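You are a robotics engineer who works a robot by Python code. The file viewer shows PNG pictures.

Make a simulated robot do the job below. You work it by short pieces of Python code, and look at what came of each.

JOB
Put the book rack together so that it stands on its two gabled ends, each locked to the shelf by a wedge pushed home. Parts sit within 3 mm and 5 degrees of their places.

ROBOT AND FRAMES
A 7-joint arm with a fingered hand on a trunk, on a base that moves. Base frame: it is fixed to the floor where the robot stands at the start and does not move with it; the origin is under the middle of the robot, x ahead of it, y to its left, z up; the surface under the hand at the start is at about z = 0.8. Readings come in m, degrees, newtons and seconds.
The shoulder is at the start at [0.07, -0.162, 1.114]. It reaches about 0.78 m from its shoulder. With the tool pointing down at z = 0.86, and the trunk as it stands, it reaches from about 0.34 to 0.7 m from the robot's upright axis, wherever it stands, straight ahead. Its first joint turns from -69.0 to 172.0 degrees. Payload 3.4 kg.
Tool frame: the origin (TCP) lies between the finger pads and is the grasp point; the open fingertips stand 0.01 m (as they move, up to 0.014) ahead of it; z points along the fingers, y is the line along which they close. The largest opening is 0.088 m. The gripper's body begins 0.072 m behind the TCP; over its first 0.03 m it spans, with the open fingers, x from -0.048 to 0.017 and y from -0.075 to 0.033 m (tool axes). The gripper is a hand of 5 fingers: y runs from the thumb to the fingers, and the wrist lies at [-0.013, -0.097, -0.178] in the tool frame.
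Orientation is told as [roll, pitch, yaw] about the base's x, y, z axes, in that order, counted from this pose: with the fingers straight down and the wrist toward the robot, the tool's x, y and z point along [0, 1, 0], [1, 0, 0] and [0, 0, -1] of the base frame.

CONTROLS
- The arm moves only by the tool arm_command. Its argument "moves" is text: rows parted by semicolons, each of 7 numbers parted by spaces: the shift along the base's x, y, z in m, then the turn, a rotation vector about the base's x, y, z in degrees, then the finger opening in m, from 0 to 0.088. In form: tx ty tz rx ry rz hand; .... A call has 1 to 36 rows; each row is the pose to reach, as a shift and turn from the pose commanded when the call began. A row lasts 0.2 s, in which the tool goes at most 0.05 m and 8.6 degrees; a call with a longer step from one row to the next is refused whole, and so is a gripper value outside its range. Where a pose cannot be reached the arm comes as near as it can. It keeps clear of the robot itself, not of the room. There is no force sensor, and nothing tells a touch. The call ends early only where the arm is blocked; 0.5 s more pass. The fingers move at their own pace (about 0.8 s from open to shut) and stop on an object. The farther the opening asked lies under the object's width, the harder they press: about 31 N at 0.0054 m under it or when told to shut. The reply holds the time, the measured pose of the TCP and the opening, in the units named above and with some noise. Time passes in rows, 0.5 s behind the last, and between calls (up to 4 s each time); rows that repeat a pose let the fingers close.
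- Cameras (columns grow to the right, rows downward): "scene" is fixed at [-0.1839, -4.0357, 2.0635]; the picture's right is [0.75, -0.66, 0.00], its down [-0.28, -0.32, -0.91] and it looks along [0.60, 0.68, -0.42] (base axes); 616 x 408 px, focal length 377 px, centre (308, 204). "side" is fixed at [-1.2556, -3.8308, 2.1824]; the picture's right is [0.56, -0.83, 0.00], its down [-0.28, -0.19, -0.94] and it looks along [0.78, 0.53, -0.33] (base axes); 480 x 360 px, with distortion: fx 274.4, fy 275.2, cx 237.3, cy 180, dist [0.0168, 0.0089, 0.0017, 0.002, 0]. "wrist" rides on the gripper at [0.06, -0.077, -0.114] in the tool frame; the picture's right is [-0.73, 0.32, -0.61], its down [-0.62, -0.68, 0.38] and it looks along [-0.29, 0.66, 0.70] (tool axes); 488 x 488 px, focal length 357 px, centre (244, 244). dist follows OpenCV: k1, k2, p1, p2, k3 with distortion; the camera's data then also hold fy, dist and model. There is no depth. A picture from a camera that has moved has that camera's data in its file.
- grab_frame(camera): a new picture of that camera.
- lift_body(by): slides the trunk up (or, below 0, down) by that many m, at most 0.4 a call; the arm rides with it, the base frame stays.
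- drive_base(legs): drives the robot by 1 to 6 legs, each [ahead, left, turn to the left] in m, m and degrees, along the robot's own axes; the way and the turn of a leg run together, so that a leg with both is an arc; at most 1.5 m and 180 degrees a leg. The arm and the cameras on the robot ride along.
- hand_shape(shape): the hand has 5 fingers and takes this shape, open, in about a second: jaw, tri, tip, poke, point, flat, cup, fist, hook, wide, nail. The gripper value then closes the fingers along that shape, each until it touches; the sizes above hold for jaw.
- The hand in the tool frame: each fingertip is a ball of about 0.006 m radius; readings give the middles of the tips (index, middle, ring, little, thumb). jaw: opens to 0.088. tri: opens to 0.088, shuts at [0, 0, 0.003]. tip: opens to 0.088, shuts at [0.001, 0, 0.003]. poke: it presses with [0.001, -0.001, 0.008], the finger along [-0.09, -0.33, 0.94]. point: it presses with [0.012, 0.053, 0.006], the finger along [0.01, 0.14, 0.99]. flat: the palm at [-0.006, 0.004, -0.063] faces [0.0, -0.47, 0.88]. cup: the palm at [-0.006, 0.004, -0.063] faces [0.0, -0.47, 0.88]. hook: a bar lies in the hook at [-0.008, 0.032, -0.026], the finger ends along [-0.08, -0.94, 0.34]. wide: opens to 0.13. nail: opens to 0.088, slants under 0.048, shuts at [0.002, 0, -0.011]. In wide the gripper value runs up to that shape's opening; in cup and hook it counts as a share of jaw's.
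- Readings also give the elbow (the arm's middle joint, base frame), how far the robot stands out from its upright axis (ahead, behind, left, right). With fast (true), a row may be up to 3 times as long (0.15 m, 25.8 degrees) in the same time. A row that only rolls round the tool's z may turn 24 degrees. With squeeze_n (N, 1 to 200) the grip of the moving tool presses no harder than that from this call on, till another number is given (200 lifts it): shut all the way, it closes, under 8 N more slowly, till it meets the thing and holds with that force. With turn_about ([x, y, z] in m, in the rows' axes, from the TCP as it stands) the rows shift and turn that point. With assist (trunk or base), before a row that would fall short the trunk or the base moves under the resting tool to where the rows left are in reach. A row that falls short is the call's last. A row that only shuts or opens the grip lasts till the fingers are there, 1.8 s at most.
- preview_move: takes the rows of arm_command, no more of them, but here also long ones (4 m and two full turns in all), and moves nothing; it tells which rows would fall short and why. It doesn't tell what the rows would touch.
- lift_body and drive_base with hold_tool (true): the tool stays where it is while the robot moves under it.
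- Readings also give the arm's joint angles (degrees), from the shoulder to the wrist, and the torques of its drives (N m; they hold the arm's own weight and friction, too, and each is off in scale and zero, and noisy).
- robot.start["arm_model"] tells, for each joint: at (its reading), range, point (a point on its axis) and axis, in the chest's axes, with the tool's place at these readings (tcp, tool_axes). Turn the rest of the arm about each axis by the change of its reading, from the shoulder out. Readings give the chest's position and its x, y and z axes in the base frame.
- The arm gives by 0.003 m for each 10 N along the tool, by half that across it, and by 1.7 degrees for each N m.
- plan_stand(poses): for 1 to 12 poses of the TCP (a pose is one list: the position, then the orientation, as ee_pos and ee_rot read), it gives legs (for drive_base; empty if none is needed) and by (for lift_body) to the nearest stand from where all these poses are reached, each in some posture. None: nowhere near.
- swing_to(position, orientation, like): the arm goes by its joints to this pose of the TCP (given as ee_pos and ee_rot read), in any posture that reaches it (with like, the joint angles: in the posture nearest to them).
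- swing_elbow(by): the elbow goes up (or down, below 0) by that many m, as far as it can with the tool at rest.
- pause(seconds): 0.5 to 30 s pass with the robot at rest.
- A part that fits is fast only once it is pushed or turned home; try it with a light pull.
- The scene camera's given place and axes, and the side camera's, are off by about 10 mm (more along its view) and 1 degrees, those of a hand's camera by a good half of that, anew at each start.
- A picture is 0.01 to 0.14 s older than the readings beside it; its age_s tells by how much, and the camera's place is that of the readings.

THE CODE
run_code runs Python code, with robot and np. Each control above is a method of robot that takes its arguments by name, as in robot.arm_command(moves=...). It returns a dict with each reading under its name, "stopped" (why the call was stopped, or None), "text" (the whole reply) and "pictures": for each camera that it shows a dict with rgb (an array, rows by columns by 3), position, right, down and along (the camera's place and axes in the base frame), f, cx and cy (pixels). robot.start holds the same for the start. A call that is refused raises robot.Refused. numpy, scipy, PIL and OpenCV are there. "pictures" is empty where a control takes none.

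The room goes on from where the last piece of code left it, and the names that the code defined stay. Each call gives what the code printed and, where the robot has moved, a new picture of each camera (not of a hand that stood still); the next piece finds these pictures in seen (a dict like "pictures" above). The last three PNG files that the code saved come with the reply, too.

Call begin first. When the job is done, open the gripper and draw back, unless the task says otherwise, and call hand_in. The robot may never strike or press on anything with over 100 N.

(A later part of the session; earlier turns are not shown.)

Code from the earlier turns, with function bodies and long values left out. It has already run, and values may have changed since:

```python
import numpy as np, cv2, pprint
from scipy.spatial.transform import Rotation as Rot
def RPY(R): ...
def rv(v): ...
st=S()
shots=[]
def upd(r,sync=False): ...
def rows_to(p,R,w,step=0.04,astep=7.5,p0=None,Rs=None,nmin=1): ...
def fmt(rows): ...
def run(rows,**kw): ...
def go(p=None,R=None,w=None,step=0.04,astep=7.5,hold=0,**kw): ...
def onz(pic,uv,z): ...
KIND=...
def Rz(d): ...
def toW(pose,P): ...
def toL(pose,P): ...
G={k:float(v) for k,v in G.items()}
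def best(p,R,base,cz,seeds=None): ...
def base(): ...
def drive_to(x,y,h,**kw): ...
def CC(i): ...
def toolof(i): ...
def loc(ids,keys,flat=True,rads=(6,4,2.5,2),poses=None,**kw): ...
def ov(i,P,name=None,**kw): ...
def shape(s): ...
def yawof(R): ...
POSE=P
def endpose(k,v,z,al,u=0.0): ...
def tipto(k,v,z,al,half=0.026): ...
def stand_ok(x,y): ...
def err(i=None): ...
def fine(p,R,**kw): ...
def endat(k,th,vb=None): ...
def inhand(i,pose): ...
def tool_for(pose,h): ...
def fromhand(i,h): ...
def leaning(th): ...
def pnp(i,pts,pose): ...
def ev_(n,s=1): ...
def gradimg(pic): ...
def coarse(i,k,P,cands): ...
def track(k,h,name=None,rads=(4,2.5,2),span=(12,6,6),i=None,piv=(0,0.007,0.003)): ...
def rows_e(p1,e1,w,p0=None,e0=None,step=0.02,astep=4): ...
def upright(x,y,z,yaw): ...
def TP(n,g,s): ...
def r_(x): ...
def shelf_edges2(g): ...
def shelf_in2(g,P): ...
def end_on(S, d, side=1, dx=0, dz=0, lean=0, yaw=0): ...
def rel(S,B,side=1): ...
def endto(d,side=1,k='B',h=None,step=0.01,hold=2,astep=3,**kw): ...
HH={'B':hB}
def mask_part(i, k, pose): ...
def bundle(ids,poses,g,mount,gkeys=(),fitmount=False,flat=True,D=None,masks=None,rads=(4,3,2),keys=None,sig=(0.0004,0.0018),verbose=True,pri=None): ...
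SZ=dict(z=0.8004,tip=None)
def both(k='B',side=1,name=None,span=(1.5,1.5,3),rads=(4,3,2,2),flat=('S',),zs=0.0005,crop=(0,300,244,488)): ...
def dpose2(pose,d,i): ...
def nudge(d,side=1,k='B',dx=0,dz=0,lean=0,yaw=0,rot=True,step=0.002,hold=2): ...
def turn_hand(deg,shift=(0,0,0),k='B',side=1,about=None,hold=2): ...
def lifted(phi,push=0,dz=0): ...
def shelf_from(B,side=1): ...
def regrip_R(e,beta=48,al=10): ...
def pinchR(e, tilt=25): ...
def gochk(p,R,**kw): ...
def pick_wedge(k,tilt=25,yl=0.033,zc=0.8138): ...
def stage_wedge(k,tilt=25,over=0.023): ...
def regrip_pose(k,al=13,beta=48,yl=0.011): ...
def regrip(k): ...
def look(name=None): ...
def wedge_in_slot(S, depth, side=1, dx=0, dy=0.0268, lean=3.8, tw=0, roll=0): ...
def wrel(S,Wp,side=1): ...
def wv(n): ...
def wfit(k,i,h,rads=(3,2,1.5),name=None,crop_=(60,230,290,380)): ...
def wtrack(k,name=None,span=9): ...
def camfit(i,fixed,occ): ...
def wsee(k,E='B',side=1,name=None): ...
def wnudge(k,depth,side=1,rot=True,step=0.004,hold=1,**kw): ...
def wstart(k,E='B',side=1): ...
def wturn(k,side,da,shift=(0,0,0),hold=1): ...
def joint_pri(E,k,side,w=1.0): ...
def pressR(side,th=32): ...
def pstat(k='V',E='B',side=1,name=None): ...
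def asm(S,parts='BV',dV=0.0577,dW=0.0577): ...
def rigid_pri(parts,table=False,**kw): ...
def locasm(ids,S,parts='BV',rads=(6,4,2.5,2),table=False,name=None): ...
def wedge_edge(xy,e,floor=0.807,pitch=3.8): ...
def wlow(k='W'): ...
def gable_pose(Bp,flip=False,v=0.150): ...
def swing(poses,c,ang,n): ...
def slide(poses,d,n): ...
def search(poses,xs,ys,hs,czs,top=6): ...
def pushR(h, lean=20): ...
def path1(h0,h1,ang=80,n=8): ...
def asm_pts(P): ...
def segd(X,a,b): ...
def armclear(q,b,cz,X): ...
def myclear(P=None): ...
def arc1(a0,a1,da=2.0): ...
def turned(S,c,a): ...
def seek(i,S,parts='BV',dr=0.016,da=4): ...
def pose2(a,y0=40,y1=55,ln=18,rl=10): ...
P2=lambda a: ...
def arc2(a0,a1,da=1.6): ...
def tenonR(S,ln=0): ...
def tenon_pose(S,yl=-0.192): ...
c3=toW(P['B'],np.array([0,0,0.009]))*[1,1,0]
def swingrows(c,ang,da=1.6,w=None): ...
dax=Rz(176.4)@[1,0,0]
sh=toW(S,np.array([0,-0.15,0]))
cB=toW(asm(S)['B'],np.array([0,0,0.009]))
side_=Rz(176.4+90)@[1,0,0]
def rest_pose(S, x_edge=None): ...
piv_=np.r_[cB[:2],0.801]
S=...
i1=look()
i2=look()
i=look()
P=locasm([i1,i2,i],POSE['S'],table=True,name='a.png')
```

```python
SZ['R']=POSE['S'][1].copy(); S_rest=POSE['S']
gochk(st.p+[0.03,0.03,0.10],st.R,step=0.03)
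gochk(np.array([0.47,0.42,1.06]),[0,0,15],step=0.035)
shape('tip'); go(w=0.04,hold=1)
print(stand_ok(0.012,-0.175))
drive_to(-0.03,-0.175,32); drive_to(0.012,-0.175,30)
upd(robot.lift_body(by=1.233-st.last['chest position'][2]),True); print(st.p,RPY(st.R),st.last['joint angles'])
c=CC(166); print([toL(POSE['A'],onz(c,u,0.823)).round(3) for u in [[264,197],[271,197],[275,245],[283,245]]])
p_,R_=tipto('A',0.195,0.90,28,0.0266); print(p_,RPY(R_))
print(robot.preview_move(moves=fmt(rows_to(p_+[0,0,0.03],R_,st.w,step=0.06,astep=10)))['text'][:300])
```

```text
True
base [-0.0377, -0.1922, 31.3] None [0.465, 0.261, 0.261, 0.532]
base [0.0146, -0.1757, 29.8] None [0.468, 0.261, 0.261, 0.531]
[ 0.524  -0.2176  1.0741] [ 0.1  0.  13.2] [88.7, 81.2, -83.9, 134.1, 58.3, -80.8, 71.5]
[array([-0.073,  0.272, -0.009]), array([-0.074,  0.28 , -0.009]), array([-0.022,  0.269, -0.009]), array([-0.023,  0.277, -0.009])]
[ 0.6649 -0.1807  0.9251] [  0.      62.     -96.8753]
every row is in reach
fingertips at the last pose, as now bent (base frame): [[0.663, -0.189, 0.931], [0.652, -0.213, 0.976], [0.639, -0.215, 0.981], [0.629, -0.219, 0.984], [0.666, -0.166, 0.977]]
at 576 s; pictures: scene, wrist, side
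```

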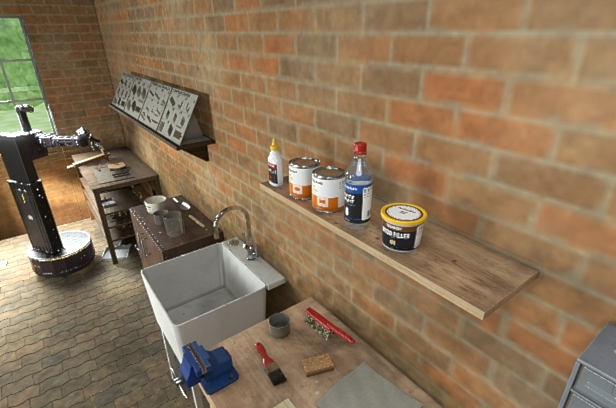

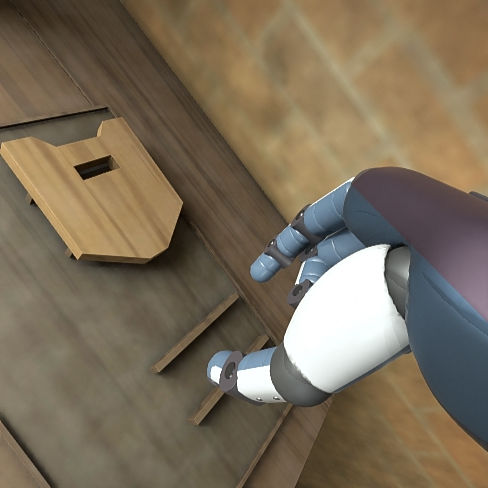

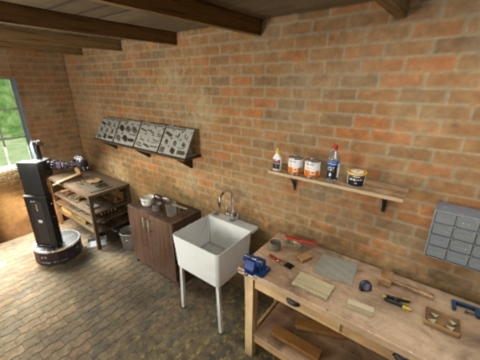

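```python
i0=look()
gochk(p_+[0,0,0.04],R_,step=0.03,astep=7,hold=1); print(st.last['joint angles'])
gochk(*tipto('A',0.192,0.865,24,0.0266),step=0.025,hold=2); i1=look()
fine(*tipto('A',0.189,0.835,22,0.0266),step=0.015,hold=2); i=look()
P=loc([i1,i],['A'],rads=(6,4,2.5,2)); POSE.update(P); ov(i,{'A':P['A']},'a.png'); print(st.last['text'])
```

```text
shot 208
[67.0, 62.6, -75.9, 73.2, 100.7, -63.6, 130.6]
shot 209
shot 210
A [0.6877 0.0035 0.8325] [  0.     0.01 173.18]
time: 583.4
ee_pos: [0.6655, -0.1778, 0.8628]
ee_rot: [0.4, 68.0, -96.3]
width: 0.0399
shape: tip
fingertips: [[0.0004, 0.0243, 0.0031], [-0.0084, -0.0028, -0.0403], [-0.0216, -0.006, -0.0459], [-0.0303, -0.0056, -0.0515], [-0.0004, -0.0271, 0.0016]]
joint angles: [52.2, 54.2, -71.1, 57.0, 109.4, -51.8, 112.1]
joint torques: [11.21, 6.47, 4.09, 0.3, 0.13, 0.22, -0.01]
elbow: [0.4167, -0.4018, 1.1212]
joints allow a turn about the tool's z of: [20.0, -130.0]
trunk travel left (down, up): [-0.726, 0.214]
robot x, y, heading: [0.0146, -0.1757, 29.9]
stands out: [0.582, 0.261, 0.261, 0.479]
chest position: [0.0154, -0.1786, 1.2389]
chest axes: [[0.8665, 0.4993, -0.0007], [-0.4993, 0.8665, 0.0023], [0.0017, -0.0016, 1.0]]
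at 583 s; pictures: scene, wrist, side, a.png
```

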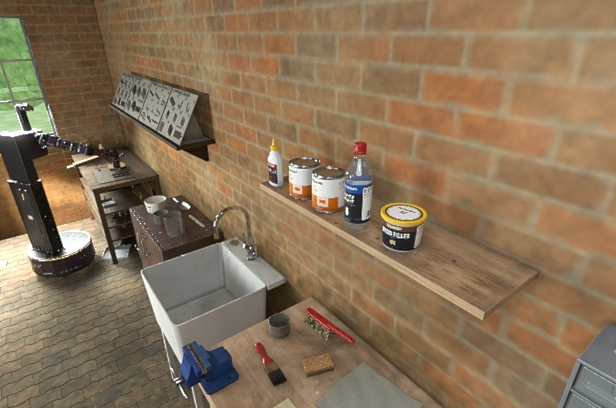

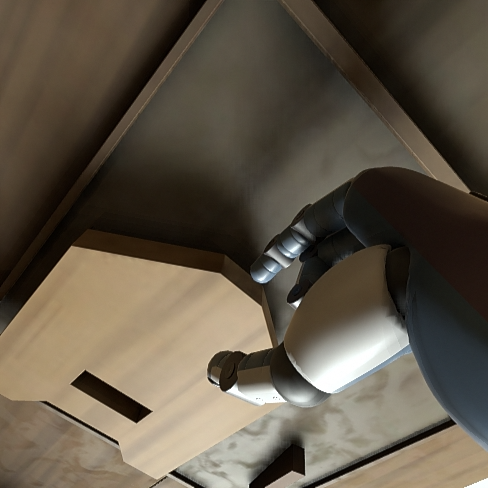

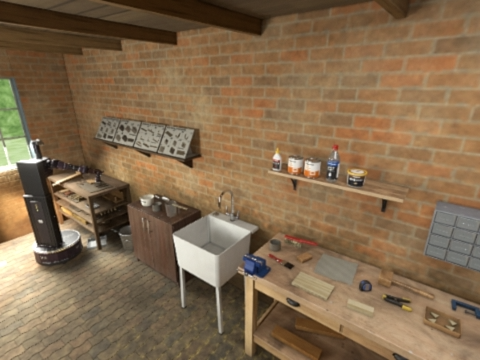

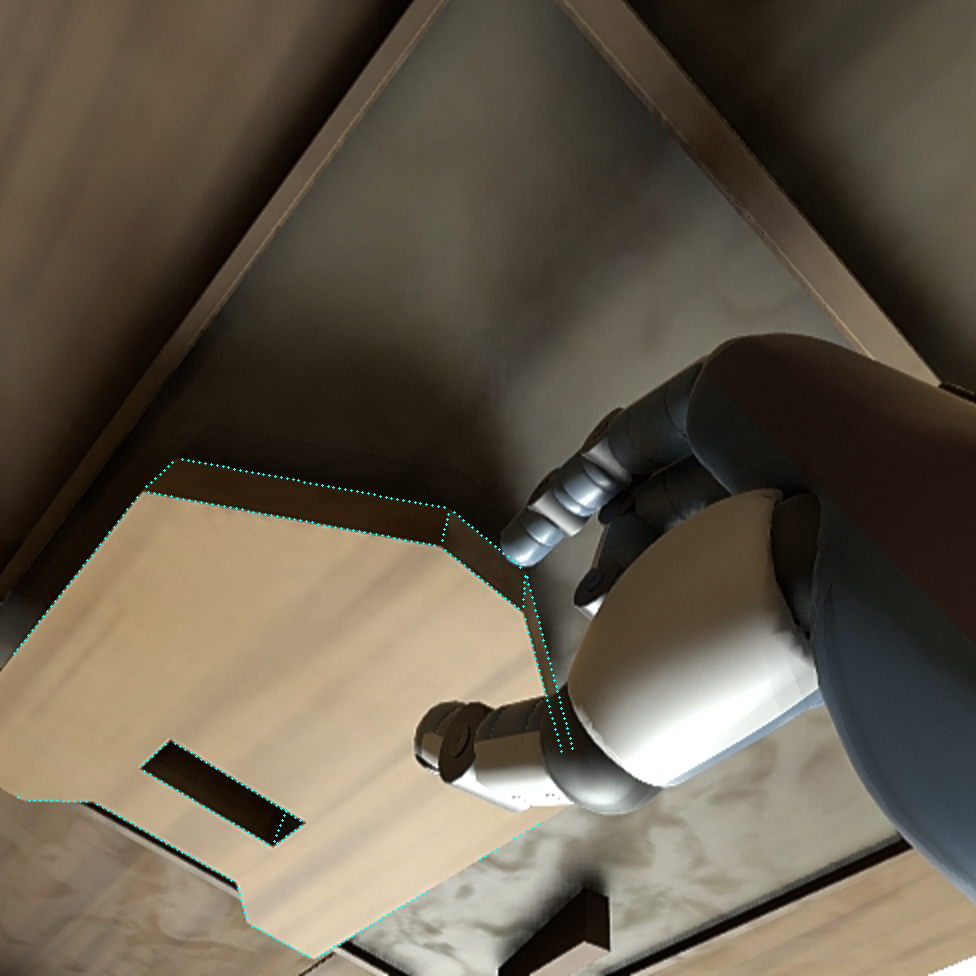

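```python
def tipstep(k,v,z,al,step=0.004,use_fine=True):
    t=np.array(st.last['fingertips'][0]); p,R=endpose(k,v,z,al); p=p-R@[0,t[1],t[2]]
    (fine if use_fine else go)(p,R,step=step,astep=1.5,hold=1)
    j=look(); pt,Rt=toolof(j); t=np.array(st.last['fingertips'][0]); w=pt+Rt@t
    print('  tip',toL(POSE[k],w)[:2].round(4),'z %.4f'%w[2],t,'err',err(j)[0].round(4),'T',st.last['joint torques'][:4]); return j,w
j,w=tipstep('A',0.188,0.822,22,step=0.006)
j,w=tipstep('A',0.187,0.8158,22)
j,w=tipstep('A',0.179,0.8153,21)
P=loc([j],['A'],rads=(4,2.5,2)); ov(j,{'A':P['A']},'a.png')
```

```text
shot 211
  tip [-0.0001  0.1877] z 0.8216 [0.0004 0.0243 0.0031] err [-0.0016  0.0017  0.0008] T [10.8, 6.64, 4.02, 0.53]
shot 212
  tip [-0.0008  0.1873] z 0.8154 [0.0004 0.0243 0.0031] err [-0.0011  0.0009  0.    ] T [12.03, 5.58, 4.19, 0.03]
shot 213
  tip [-0.0002  0.1795] z 0.8137 [-0.0004  0.026   0.004 ] err [-0.0005  0.0003  0.0003] T [11.3, 6.21, 3.73, 0.7]
A [0.6871 0.002  0.8321] [  0.01   0.01 173.21]
at 586 s; pictures: scene, wrist, side, a.png
```

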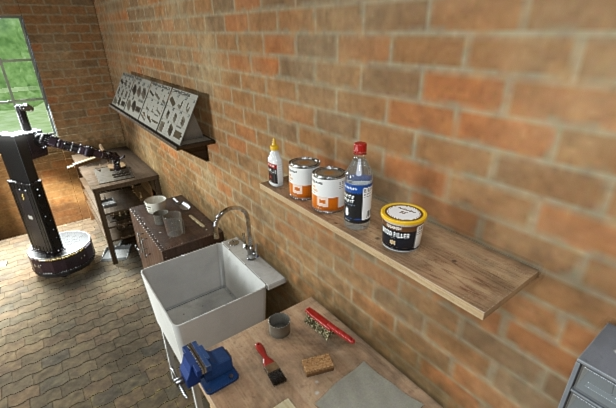

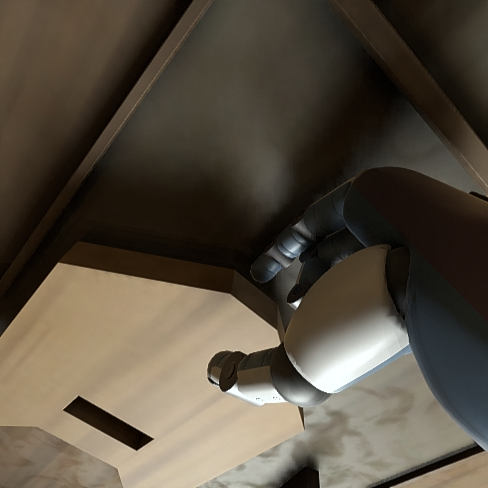

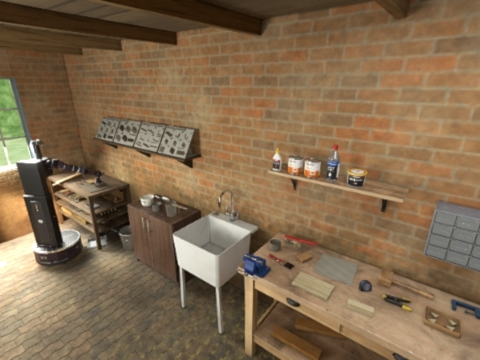

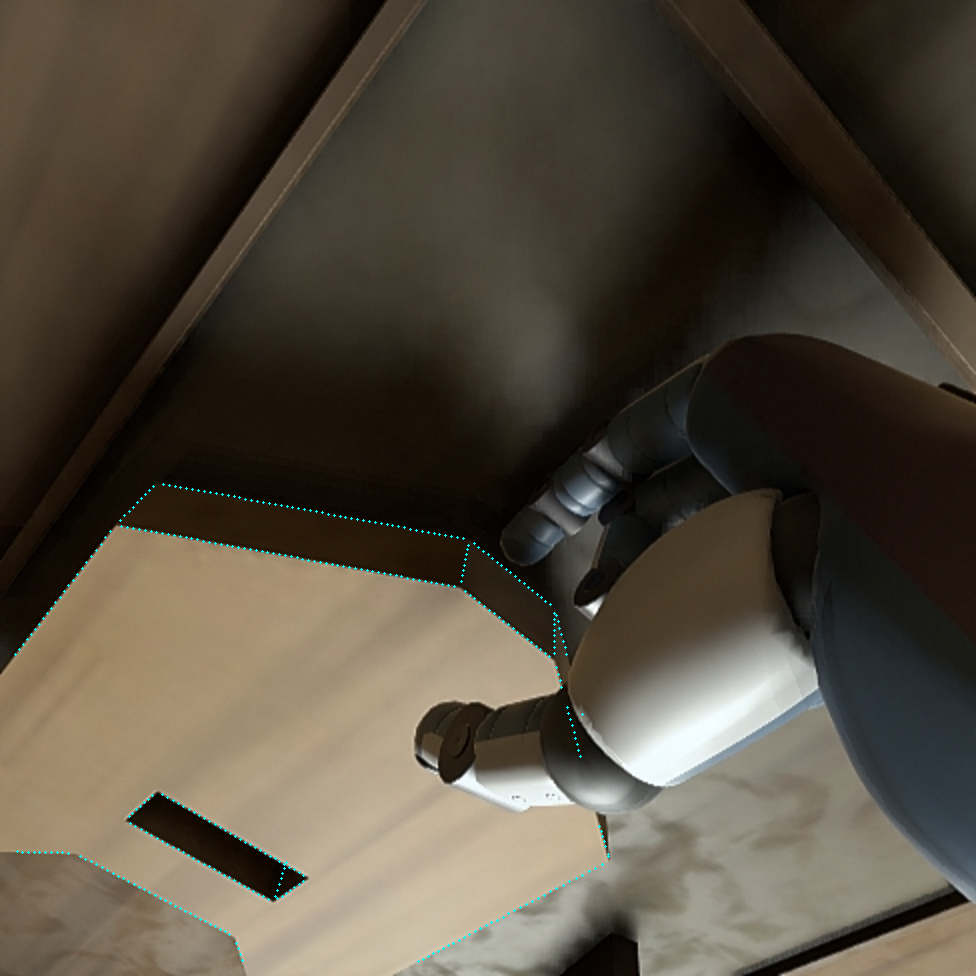

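```python
POSE['A']=P['A']
j,w=tipstep('A',0.171,0.815,19)
j,w=tipstep('A',0.165,0.815,17)
j,w=tipstep('A',0.160,0.815,16)
P=loc([j],['A'],rads=(4,2.5,2)); ov(j,{'A':P['A']},'a.png'); POSE['A']=P['A']
for q in (41,42,43,44,45):
    l=shots[q]['last']; print(q,l['fingertips'][0],l['fingertips'][4])
```

```text
shot 214
  tip [0.     0.1717] z 0.8152 [-0.0004  0.026   0.004 ] err [-0.0006 -0.0002  0.0002] T [11.11, 6.4, 3.82, 0.42]
shot 215
  tip [-0.      0.1634] z 0.8143 [-0.0004  0.026   0.004 ] err [-0.0002  0.0011 -0.0004] T [12.02, 6.44, 3.41, 0.71]
shot 216
  tip [-0.0003  0.1629] z 0.8142 [-0.0004  0.026   0.004 ] err [ 0.     -0.0012 -0.001 ] T [11.1, 5.58, 3.93, 0.41]
A [0.6882 0.0014 0.8309] [  0.     0.01 173.16]
41 [-0.0007, 0.0265, 0.0029] [0.0001, -0.0268, 0.0019]
42 [0.0, 0.0257, 0.0037] [0.0001, -0.0268, 0.0019]
43 [0.0009, 0.0207, 0.0033] [0.0011, -0.0037, 0.0005]
44 [-0.0007, 0.0209, 0.0031] [-0.0003, -0.0039, 0.0022]
45 [-0.0017, 0.0208, 0.0025] [0.0016, -0.0043, 0.0022]
at 589 s; pictures: scene, wrist, side, a.png
```

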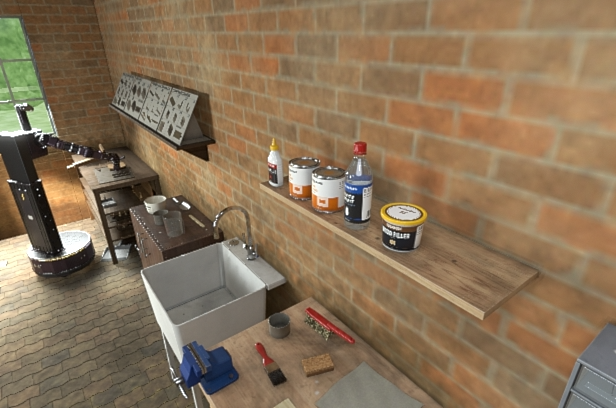

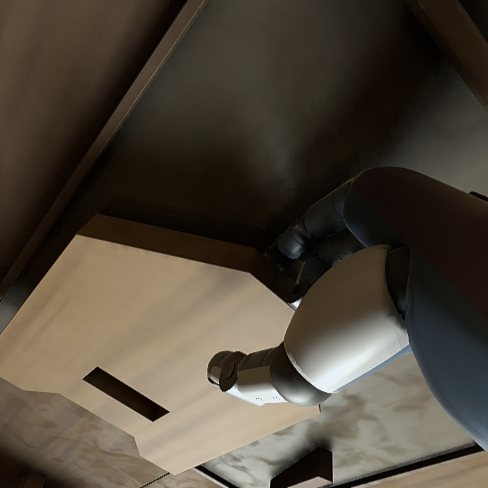

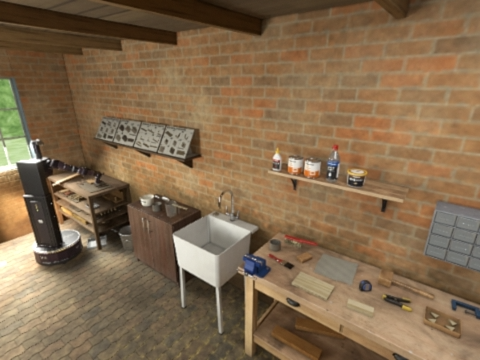

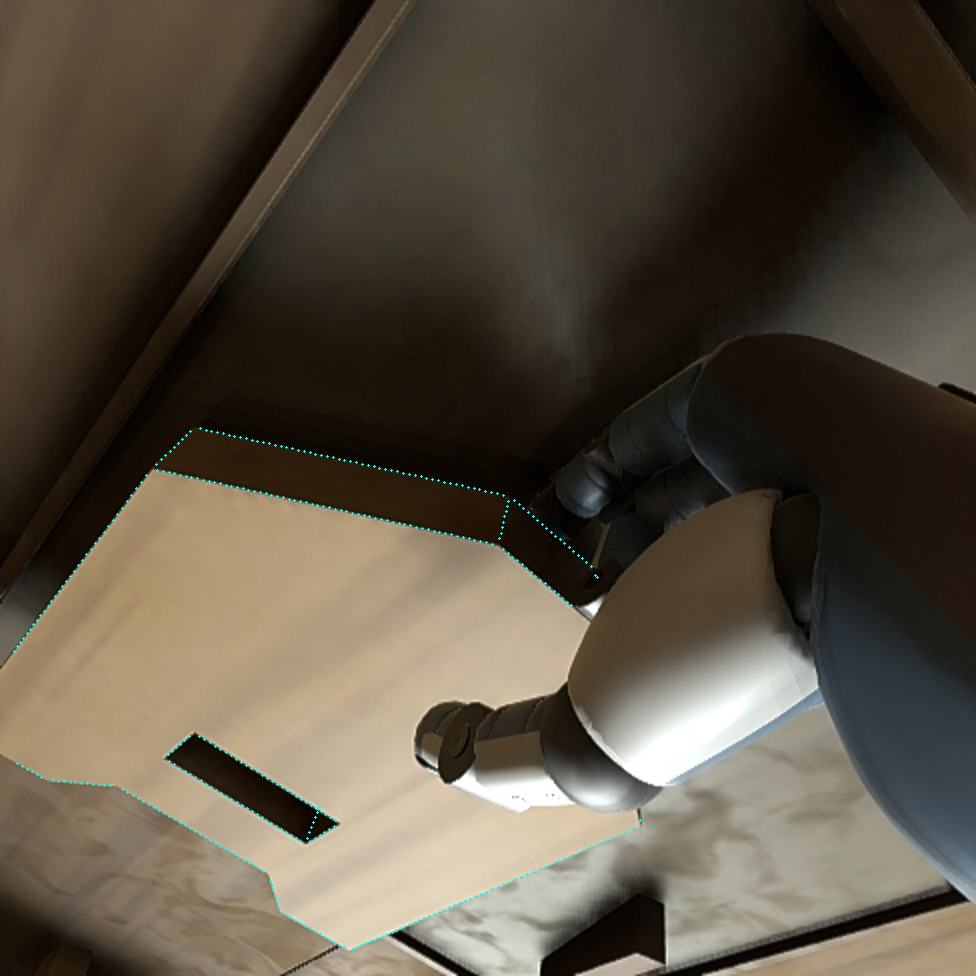

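```python
A0=(np.r_[POSE['A'][0][:2],0.8321],Rz(yawof(POSE['A'][1])))
go(st.p-A0[1][:,1]*0.003,step=0.003,hold=1)
def tilted(th,vb=0.049):
    o,R=A0; t0=np.degrees(np.arcsin(0.016/vb)); piv=toW(A0,np.array([0,vb,-0.009])); Qr=rv(R[:,0]*min(th,t0))
    o,R=piv+Qr@(o-piv),Qr@R
    if th>t0:
        piv=toW((o,R),np.array([0,0,-0.009])); Qr=rv(R[:,0]*(th-t0)); o,R=piv+Qr@(o-piv),Qr@R
    return o,R
go(st.p+[0,0,0.022]-A0[1][:,1]*0.001,step=0.004,hold=1)
i=look(); P=dict(POSE); P['A'],s=coarse(i,'A',{'A':tilted(10)},[tilted(t) for t in np.arange(4,14,0.4)])
P=loc([i],['A'],flat=False,poses=P,rads=(5,3,2)); h=inhand(i,P['A']); print(toL(h,np.array(st.last['fingertips']))[[0,4]],st.last['joint torques'][:4]); ov(i,{'A':P['A']},'a.png'); POSE['A']=P['A']
```

```text
shot 217
A [0.6881 0.0031 0.8236] [  9.97  -0.05 173.39]
[[ 0.0016  0.1585 -0.0141]
 [ 0.0019  0.1554  0.0389]] [12.53, 5.55, 4.9, 0.27]
at 591 s; pictures: scene, wrist, side, a.png
```

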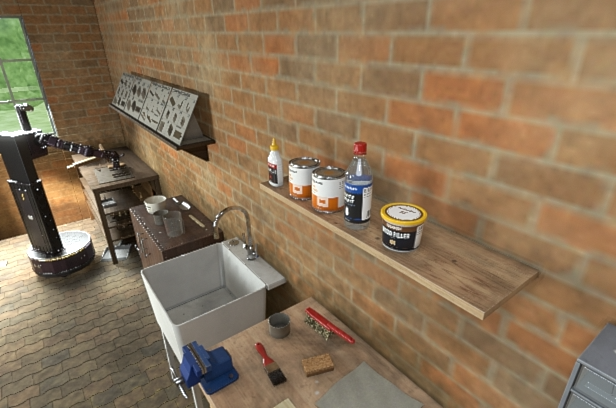

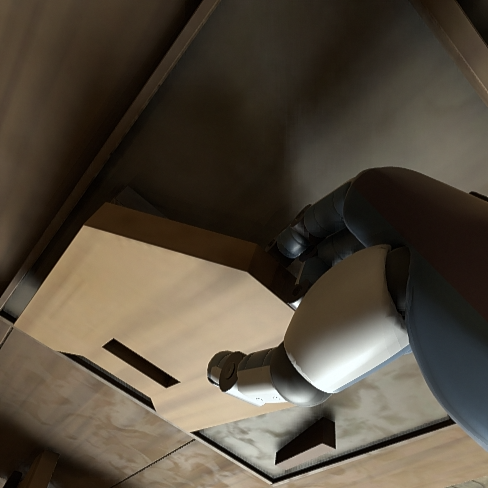

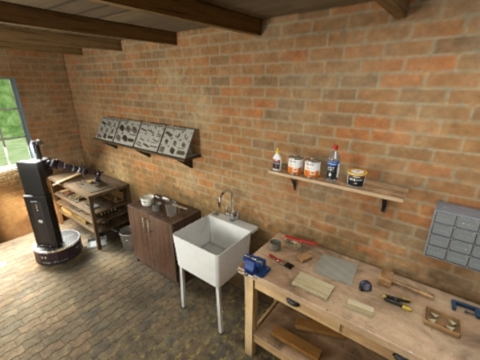

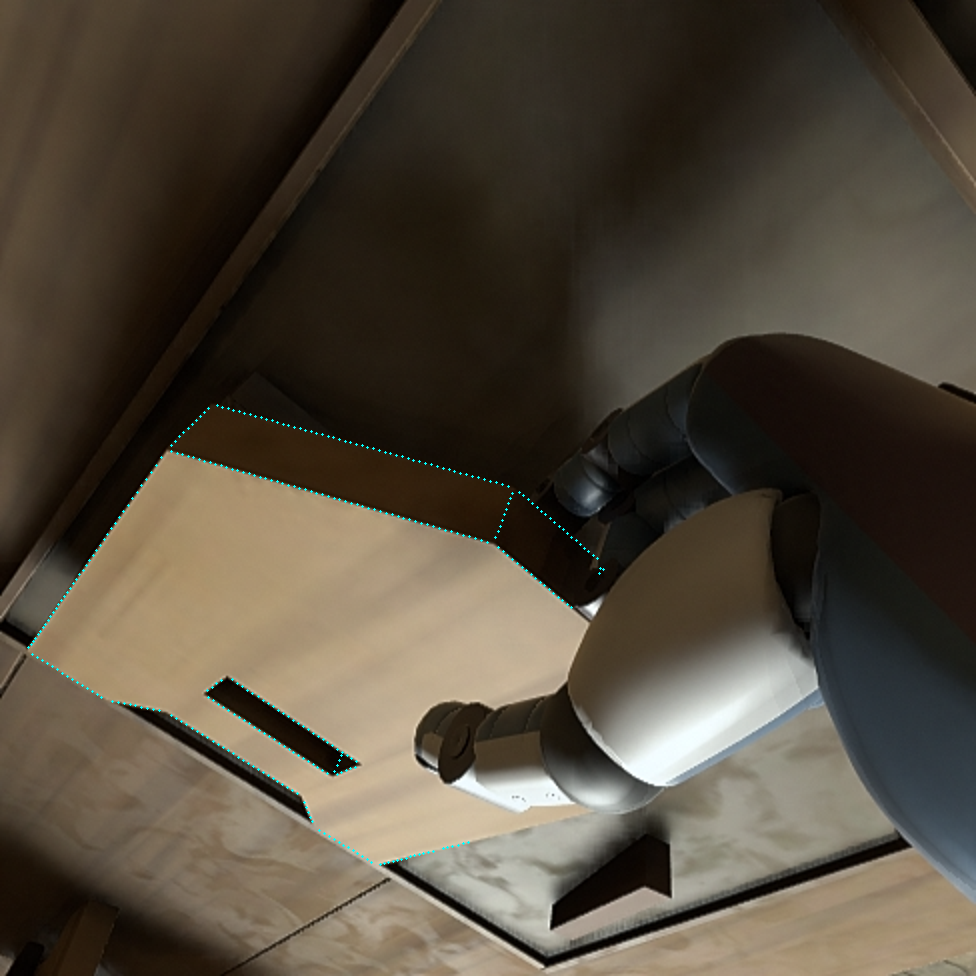

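```python
go(w=0.03,hold=1); go(w=0.0,hold=3,squeeze_n=12); go(hold=2,squeeze_n=22); print(st.last['width'],st.last['fingertips'][0],st.last['fingertips'][4])
h=track('A',h,span=(4,3,3),piv=(0,0.01,0.003)); HH['A']=h
th=np.degrees(np.arcsin(POSE['A'][1][2,1])); print('tilt',th)
A0=(A0[0]+np.r_[(POSE['A'][0]-tilted(th)[0])[:2],0],Rz(np.degrees(np.arctan2(POSE['A'][1][1,0],POSE['A'][1][0,0]))))
hh=(st.R.T@(tilted(th)[0]-st.p),st.R.T@tilted(th)[1])
rows=[tool_for(tilted(t),hh)+(0.0,) for t in np.arange(th+1.5,48,2.0)]
print(rows[-1][0],RPY(rows[-1][1])); t=robot.preview_move(moves=fmt(rows))['text']; print(t[:200])
if t.startswith('every'):
    run(rows+rows[-1:]); HH['A']=track('A',HH['A'],name='a.png',piv=(0,0.01,0.003)); print(st.last['text'])
```

```text
0.016 [-0.0013, 0.0225, 0.0036] [-0.0004, -0.0024, 0.0009]
shot 218
A [0.6892 0.0067 0.8222] [ 10.86   0.13 172.52]
 score 8.8 TCP in part [-0.001   0.1632  0.0104] turn in hand [-0.94  0.85  0.16] tips [[0.0002, 0.1617, -0.0124], [0.0053, 0.2119, 0.0167], [-0.0005, 0.1621, 0.0127]]
tilt 10.860000767072014
[ 0.6766 -0.095   0.9387] [ -0.0134  38.556  -96.909 ]
every row is in reach
fingertips at the last pose, as now bent (base frame): [[0.673, -0.109, 0.922], [0.665, -0.122, 0.978], [0.651, -0.123, 0.984], [0.641, -0.123, 0.987], [0.676, -0.092, 0.939]]
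shot 219
A [0.6884 0.0106 0.8136] [ 45.95  -0.09 172.72]
 score 10.1 TCP in part [-0.0008  0.1632  0.0106] turn in hand [ 0.33 -0.24 -0.07] tips [[-0.0007, 0.1624, -0.0114], [0.0057, 0.2118, 0.0172], [-0.0003, 0.162, 0.0129]]
time: 599.6
ee_pos: [0.6757, -0.0947, 0.9374]
ee_rot: [-0.2, 38.7, -97.0]
width: 0.016
shape: tip
fingertips: [[-0.0002, 0.0218, 0.0028], [-0.0067, -0.0021, -0.049], [-0.0205, -0.0041, -0.0547], [-0.0312, -0.005, -0.0587], [-0.0004, -0.0024, 0.0009]]
joint angles: [81.0, 37.2, -94.8, 53.7, 91.3, -76.1, 143.4]
joint torques: [15.92, 0.93, 4.28, -0.71, -0.12, -0.03, -0.05]
elbow: [0.4628, -0.294, 1.1936]
joints allow a turn about the tool's z of: [10.0, -190.0]
trunk travel left (down, up): [-0.726, 0.214]
robot x, y, heading: [0.0146, -0.1757, 29.9]
stands out: [0.676, 0.261, 0.261, 0.389]
chest position: [0.0159, -0.1769, 1.2391]
chest axes: [[0.8664, 0.4993, -0.0014], [-0.4993, 0.8664, 0.0018], [0.0021, -0.0009, 1.0]]
at 600 s; pictures: scene, wrist, side, a.png
```

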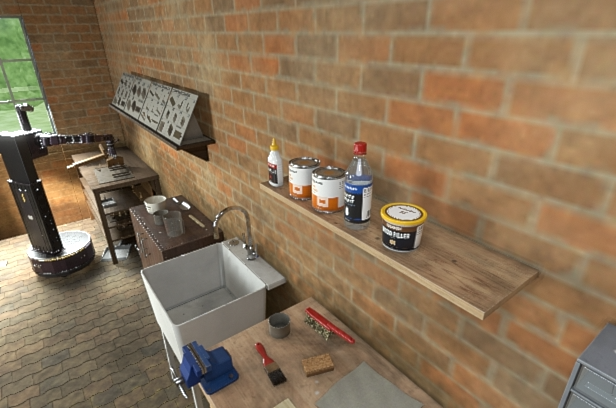

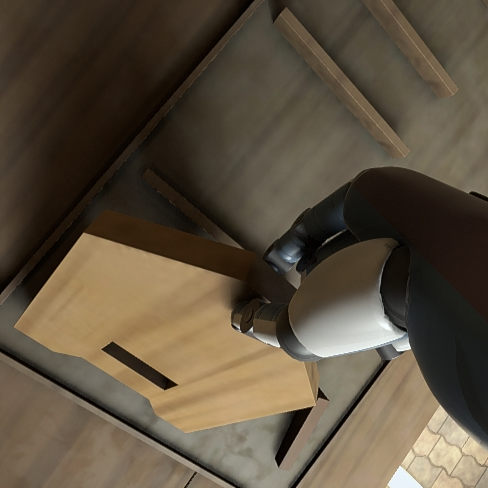

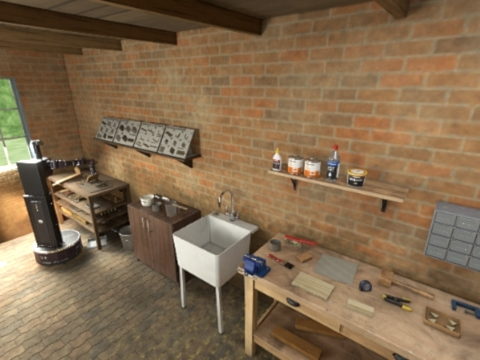

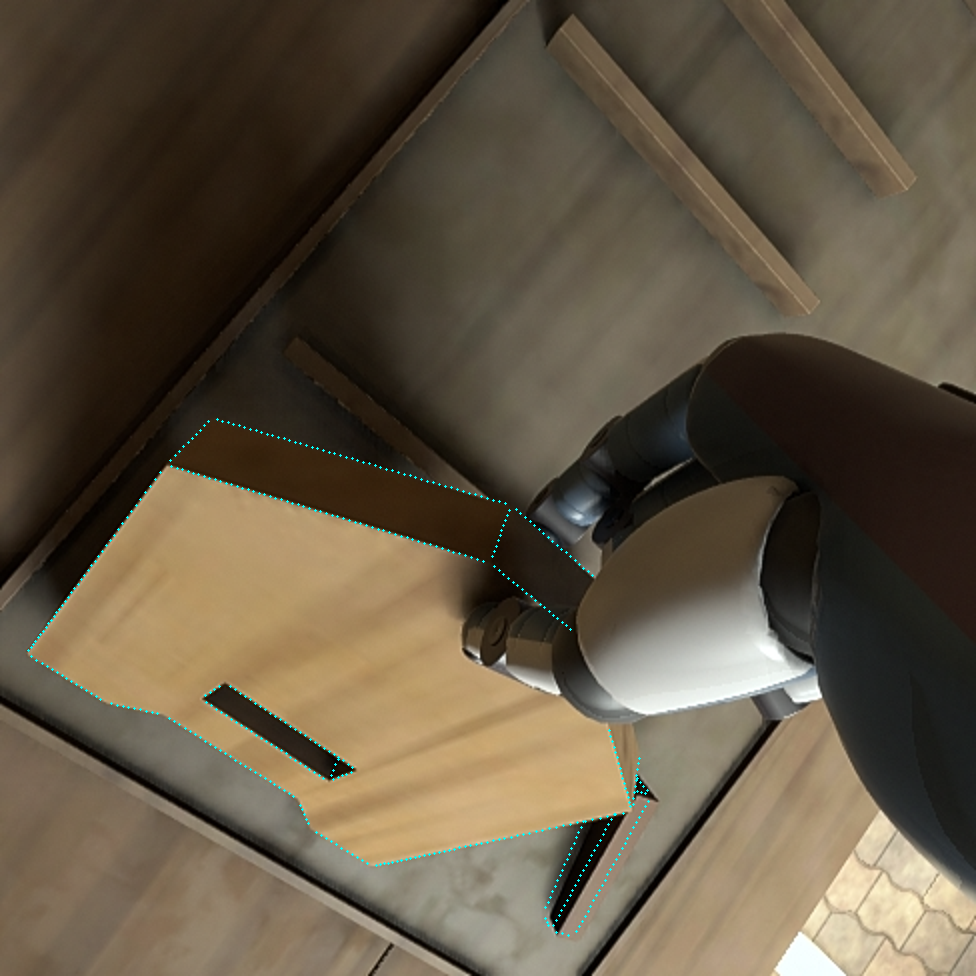

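```python
e0=RPY(st.R); pA=st.p.copy()
r1=rows_e(pA+[-0.012,0.017,0.035],e0+[0,-4,3],0.0,step=0.006,astep=2)
r2=rows_e(np.array([0.635,-0.075,1.02]),[0,22,-62],0.0,p0=r1[-1][0],e0=RPY(r1[-1][1]),step=0.012,astep=4)
r3=rows_e(np.array([0.575,-0.12,1.035]),[0,-3,-10],0.0,p0=r2[-1][0],e0=RPY(r2[-1][1]),step=0.015,astep=4)
def lowest(p,R,h):
    ps=(p+R@h[0],R@h[1]); X=toW(ps,KIND['A'][0](G).reshape(-1,3)); return X[X[:,2].argmin()]
for p,R,w in (r1+r2+r3)[::3]: print(p.round(3),RPY(R).round(0),lowest(p,R,HH['A']).round(3))
print(len(r1+r2+r3))
print(robot.preview_move(moves=fmt((r1+r2+r3)[::2]))['text'][:300])
pt,Rt=tool_for(upright(0.557,-0.19,0.807,-7),HH['A']); print(pt,RPY(Rt),[x[:2] for x in best(pt,Rt,base(),1.24)][:2])
```

```text
[ 0.675 -0.093  0.944] [ -0.  38. -96.] [0.612 0.014 0.812]
[ 0.67  -0.085  0.959] [ -0.  36. -95.] [0.604 0.016 0.824]
[ 0.665 -0.078  0.974] [ -0.  35. -94.] [0.596 0.017 0.836]
[ 0.655 -0.077  0.989] [ -0.  30. -83.] [ 0.571 -0.006  0.845]
[ 0.645 -0.076  1.005] [ -0.  26. -73.] [ 0.553 -0.032  0.855]
[ 0.635 -0.075  1.02 ] [  0.  22. -62.] [ 0.542 -0.059  0.866]
[ 0.623 -0.084  1.023] [  0.  17. -52.] [ 0.537 -0.095  0.864]
[ 0.611 -0.093  1.026] [ -0.  12. -41.] [ 0.539 -0.129  0.864]
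[ 0.599 -0.102  1.029] [  0.   7. -31.] [ 0.547 -0.158  0.865]
[ 0.587 -0.111  1.032] [  0.   2. -20.] [ 0.559 -0.18   0.867]
[ 0.575 -0.12   1.035] [  0.  -3. -10.] [ 0.574 -0.196  0.871]
31
every row is in reach
fingertips at the last pose, as now bent (base frame): [[0.596, -0.123, 1.032], [0.568, -0.125, 1.083], [0.564, -0.139, 1.089], [0.561, -0.148, 1.093], [0.572, -0.119, 1.033]]
[ 0.555  -0.2004  0.9702] [-0.3745 -5.397  83.3133] [(39, array([ 64.,  78., -80., 100., -67.,  42., 131.])), (39, array([ 63.,  78., -79., 100., -67.,  42., 131.]))]
at 600 s; pictures: scene, wrist, side
```

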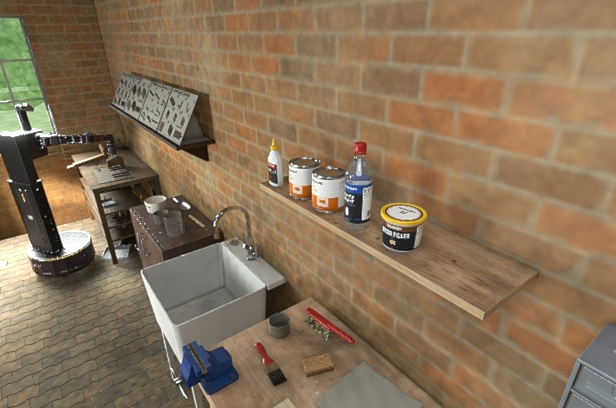

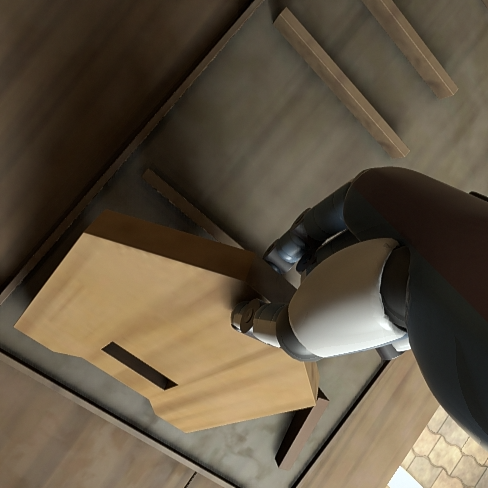

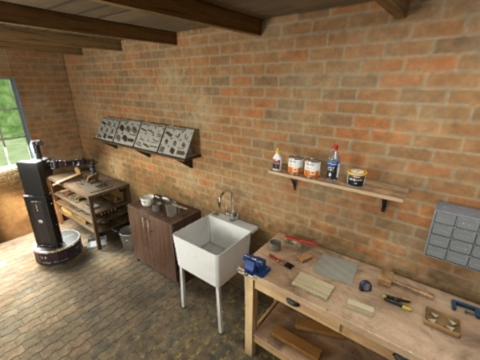

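```python
run(r1+r1[-1:]); h1=track('A',HH['A'],piv=(0,0.01,0.003)); sag=np.degrees(Rot.from_matrix(h1[1]@HH['A'][1].T).magnitude()); HH['A']=h1; print('sag',sag,st.last['width'])
if sag<9:
    run(r2+r3+r3[-1:]); HH['A']=track('A',HH['A'],name='a.png',piv=(0,0.01,0.003)); print(st.last['text'])
else: ov(len(shots)-1,{'A':POSE['A']},'a.png')
```

```text
shot 220
A [0.6727 0.0018 0.8282] [ 58.27  -0.12 173.93]
 score 9.8 TCP in part [0.0001 0.165  0.0094] turn in hand [-8.05  0.64  1.56] tips [[-0.0005, 0.1602, -0.0112], [0.0059, 0.2141, 0.009], [-0.0013, 0.1634, 0.0126]]
sag 8.225836528498474 0.0164
shot 221
A [ 0.6109 -0.1134  0.8708] [ 98.25   3.36 -98.45]
 score 3.3 TCP in part [0.0006 0.1685 0.0109] turn in hand [-2.74  2.34 -3.22] tips [[0.0009, 0.1643, -0.0059], [0.0042, 0.2178, 0.0085], [-0.0169, 0.1681, 0.0068]]
time: 606.6
ee_pos: [0.574, -0.1195, 1.0355]
ee_rot: [0.0, -2.9, -10.1]
width: 0.0121
shape: tip
fingertips: [[0.0003, 0.0171, 0.0027], [-0.0067, -0.0021, -0.049], [-0.0205, -0.0041, -0.0547], [-0.0312, -0.005, -0.0587], [0.0176, 0.0036, -0.001]]
joint angles: [120.5, 41.1, -138.2, 115.0, 60.0, -71.7, 119.5]
joint torques: [13.98, -1.88, 5.03, -1.85, -0.8, -0.48, 0.11]
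elbow: [0.4413, -0.3312, 1.3472]
joints allow a turn about the tool's z of: [50.0, -60.0]
trunk travel left (down, up): [-0.726, 0.214]
robot x, y, heading: [0.0146, -0.1757, 29.9]
stands out: [0.55, 0.261, 0.261, 0.428]
chest position: [0.0151, -0.1783, 1.2396]
chest axes: [[0.8664, 0.4993, -0.0011], [-0.4993, 0.8664, 0.0019], [0.0019, -0.0012, 1.0]]
at 607 s; pictures: scene, wrist, side, a.png
```

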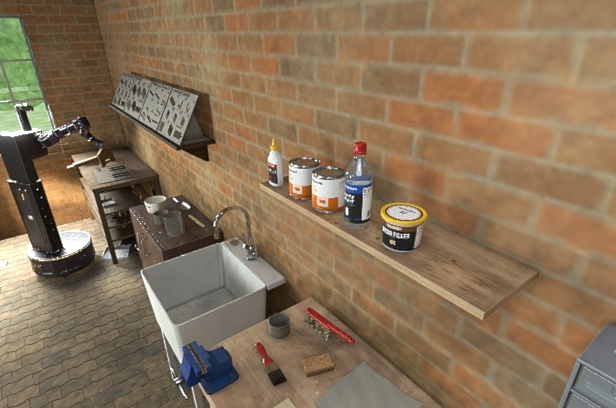

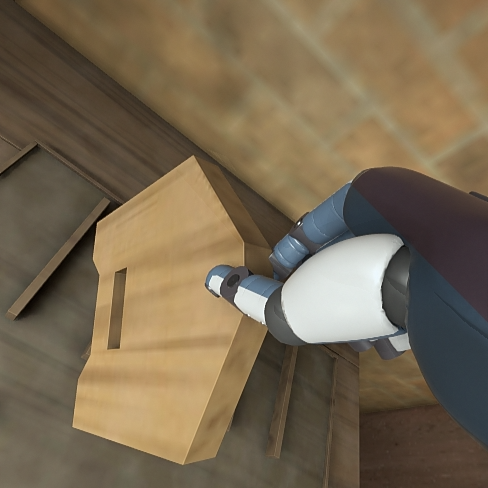

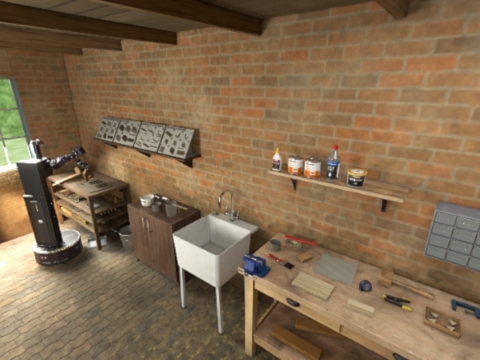

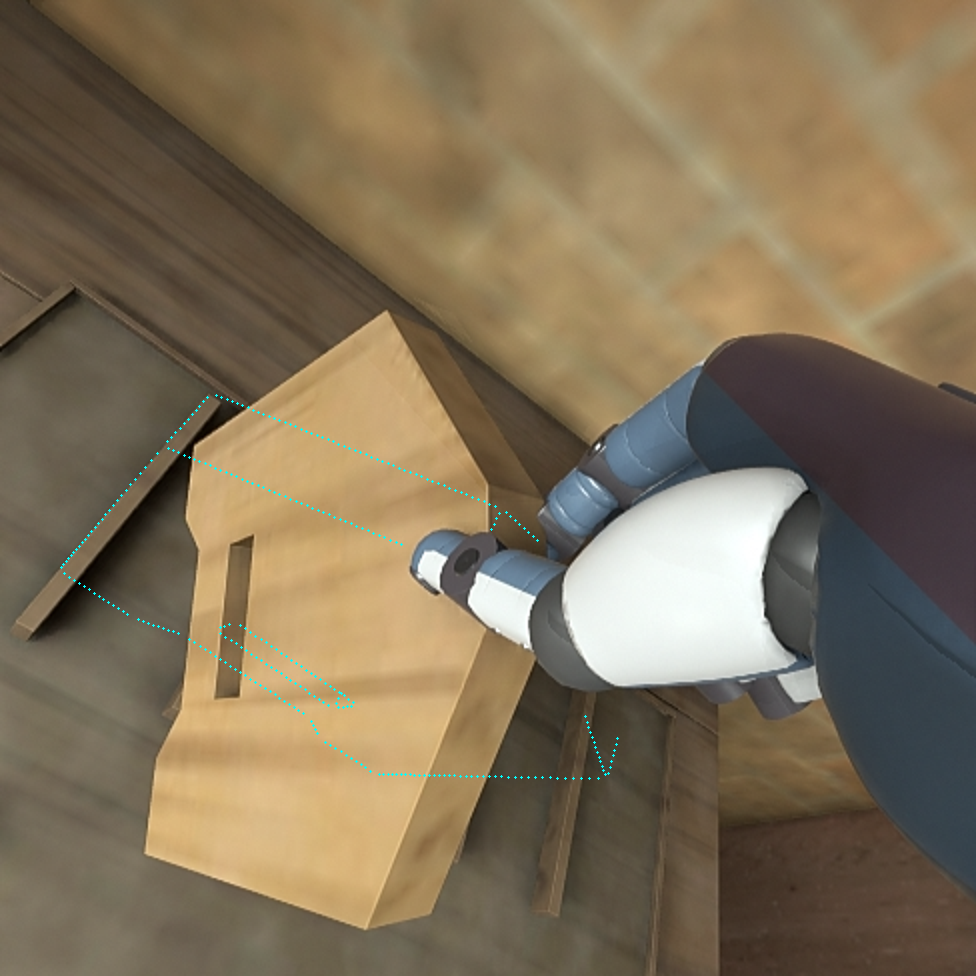

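```python
i=look(); p,Rt=toolof(i); tp=p+np.array(st.last['fingertips'])[[0,4]]@Rt.T; print(st.last['fingertips'][0],st.last['fingertips'][4])
n_=tp[1]-tp[0]; hn=np.degrees(np.arctan2(n_[1],n_[0])); cm=tp.mean(0); print(hn,cm)
def hang(hd,a=0,b=0,v=0.162,u=0,c=None):
    R=Rz(hd+90)@rv([90+a,0,0])@rv([0,0,b]); return (cm if c is None else c)-R@[u,v,0],R
cands=[hang(hd,a,b,v) for hd in np.arange(hn-12,hn+12.1,2) for a in np.arange(-8,8.1,2) for b in np.arange(-6,6.1,2) for v in (0.159,0.162,0.165)]
ps,s=coarse(i,'A',{'A':hang(hn)},cands)
P=loc([i],['A'],flat=False,poses={'A':ps},rads=(8,5,3,2),sig=(1e-5,1e-5)); print(s,bundle.rms,bundle.n); ov(i,P,'a.png')
h=inhand(i,P['A']); print('tips',toL(h,np.array(st.last['fingertips']))[[0,4]])
if bundle.rms<0.5 and bundle.n>200:
    HH['A']=h; POSE['A']=P['A']; o=P['A'][0]
    d=np.array([0.553-o[0],-0.192-o[1],0.0])
    go(st.p+d*0.4+[0,0,0.842-o[2]],step=0.008); go(st.p+d*0.6+[0,0,-0.008],step=0.008); go(st.p+[0,0,-0.014],step=0.005,hold=1)
    HH['A']=track('A',HH['A'],name='b.png',span=(3,3,6),piv=(0.009,0.01,0.001)); print(st.last['fingertips'][0],st.last['fingertips'][4])
```

```text
shot 222
[0.0003, 0.0171, 0.0027] [0.0176, 0.0036, -0.001]
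118.13239730458687 [ 0.5866 -0.1114  1.0354]
A [ 0.6111 -0.0903  0.8761] [  86.15   10.74 -158.65]
6.486045455338489 0.3604793139261293 344
tips [[-0.0008  0.1616 -0.0108]
 [ 0.0012  0.1635  0.0112]]
shot 223
A [ 0.5492 -0.1931  0.82  ] [  85.91    9.26 -159.53]
 score 11.5 TCP in part [ 0.0142  0.165  -0.0018] turn in hand [ 1.46 -0.68  0.76] tips [[0.0004, 0.1624, -0.0107], [0.0136, 0.2145, -0.0017], [0.0004, 0.1639, 0.0122]]
[-0.0003, 0.0165, 0.0018] [0.019, 0.0046, -0.0019]
at 612 s; pictures: scene, wrist, side, a.png, b.png
```

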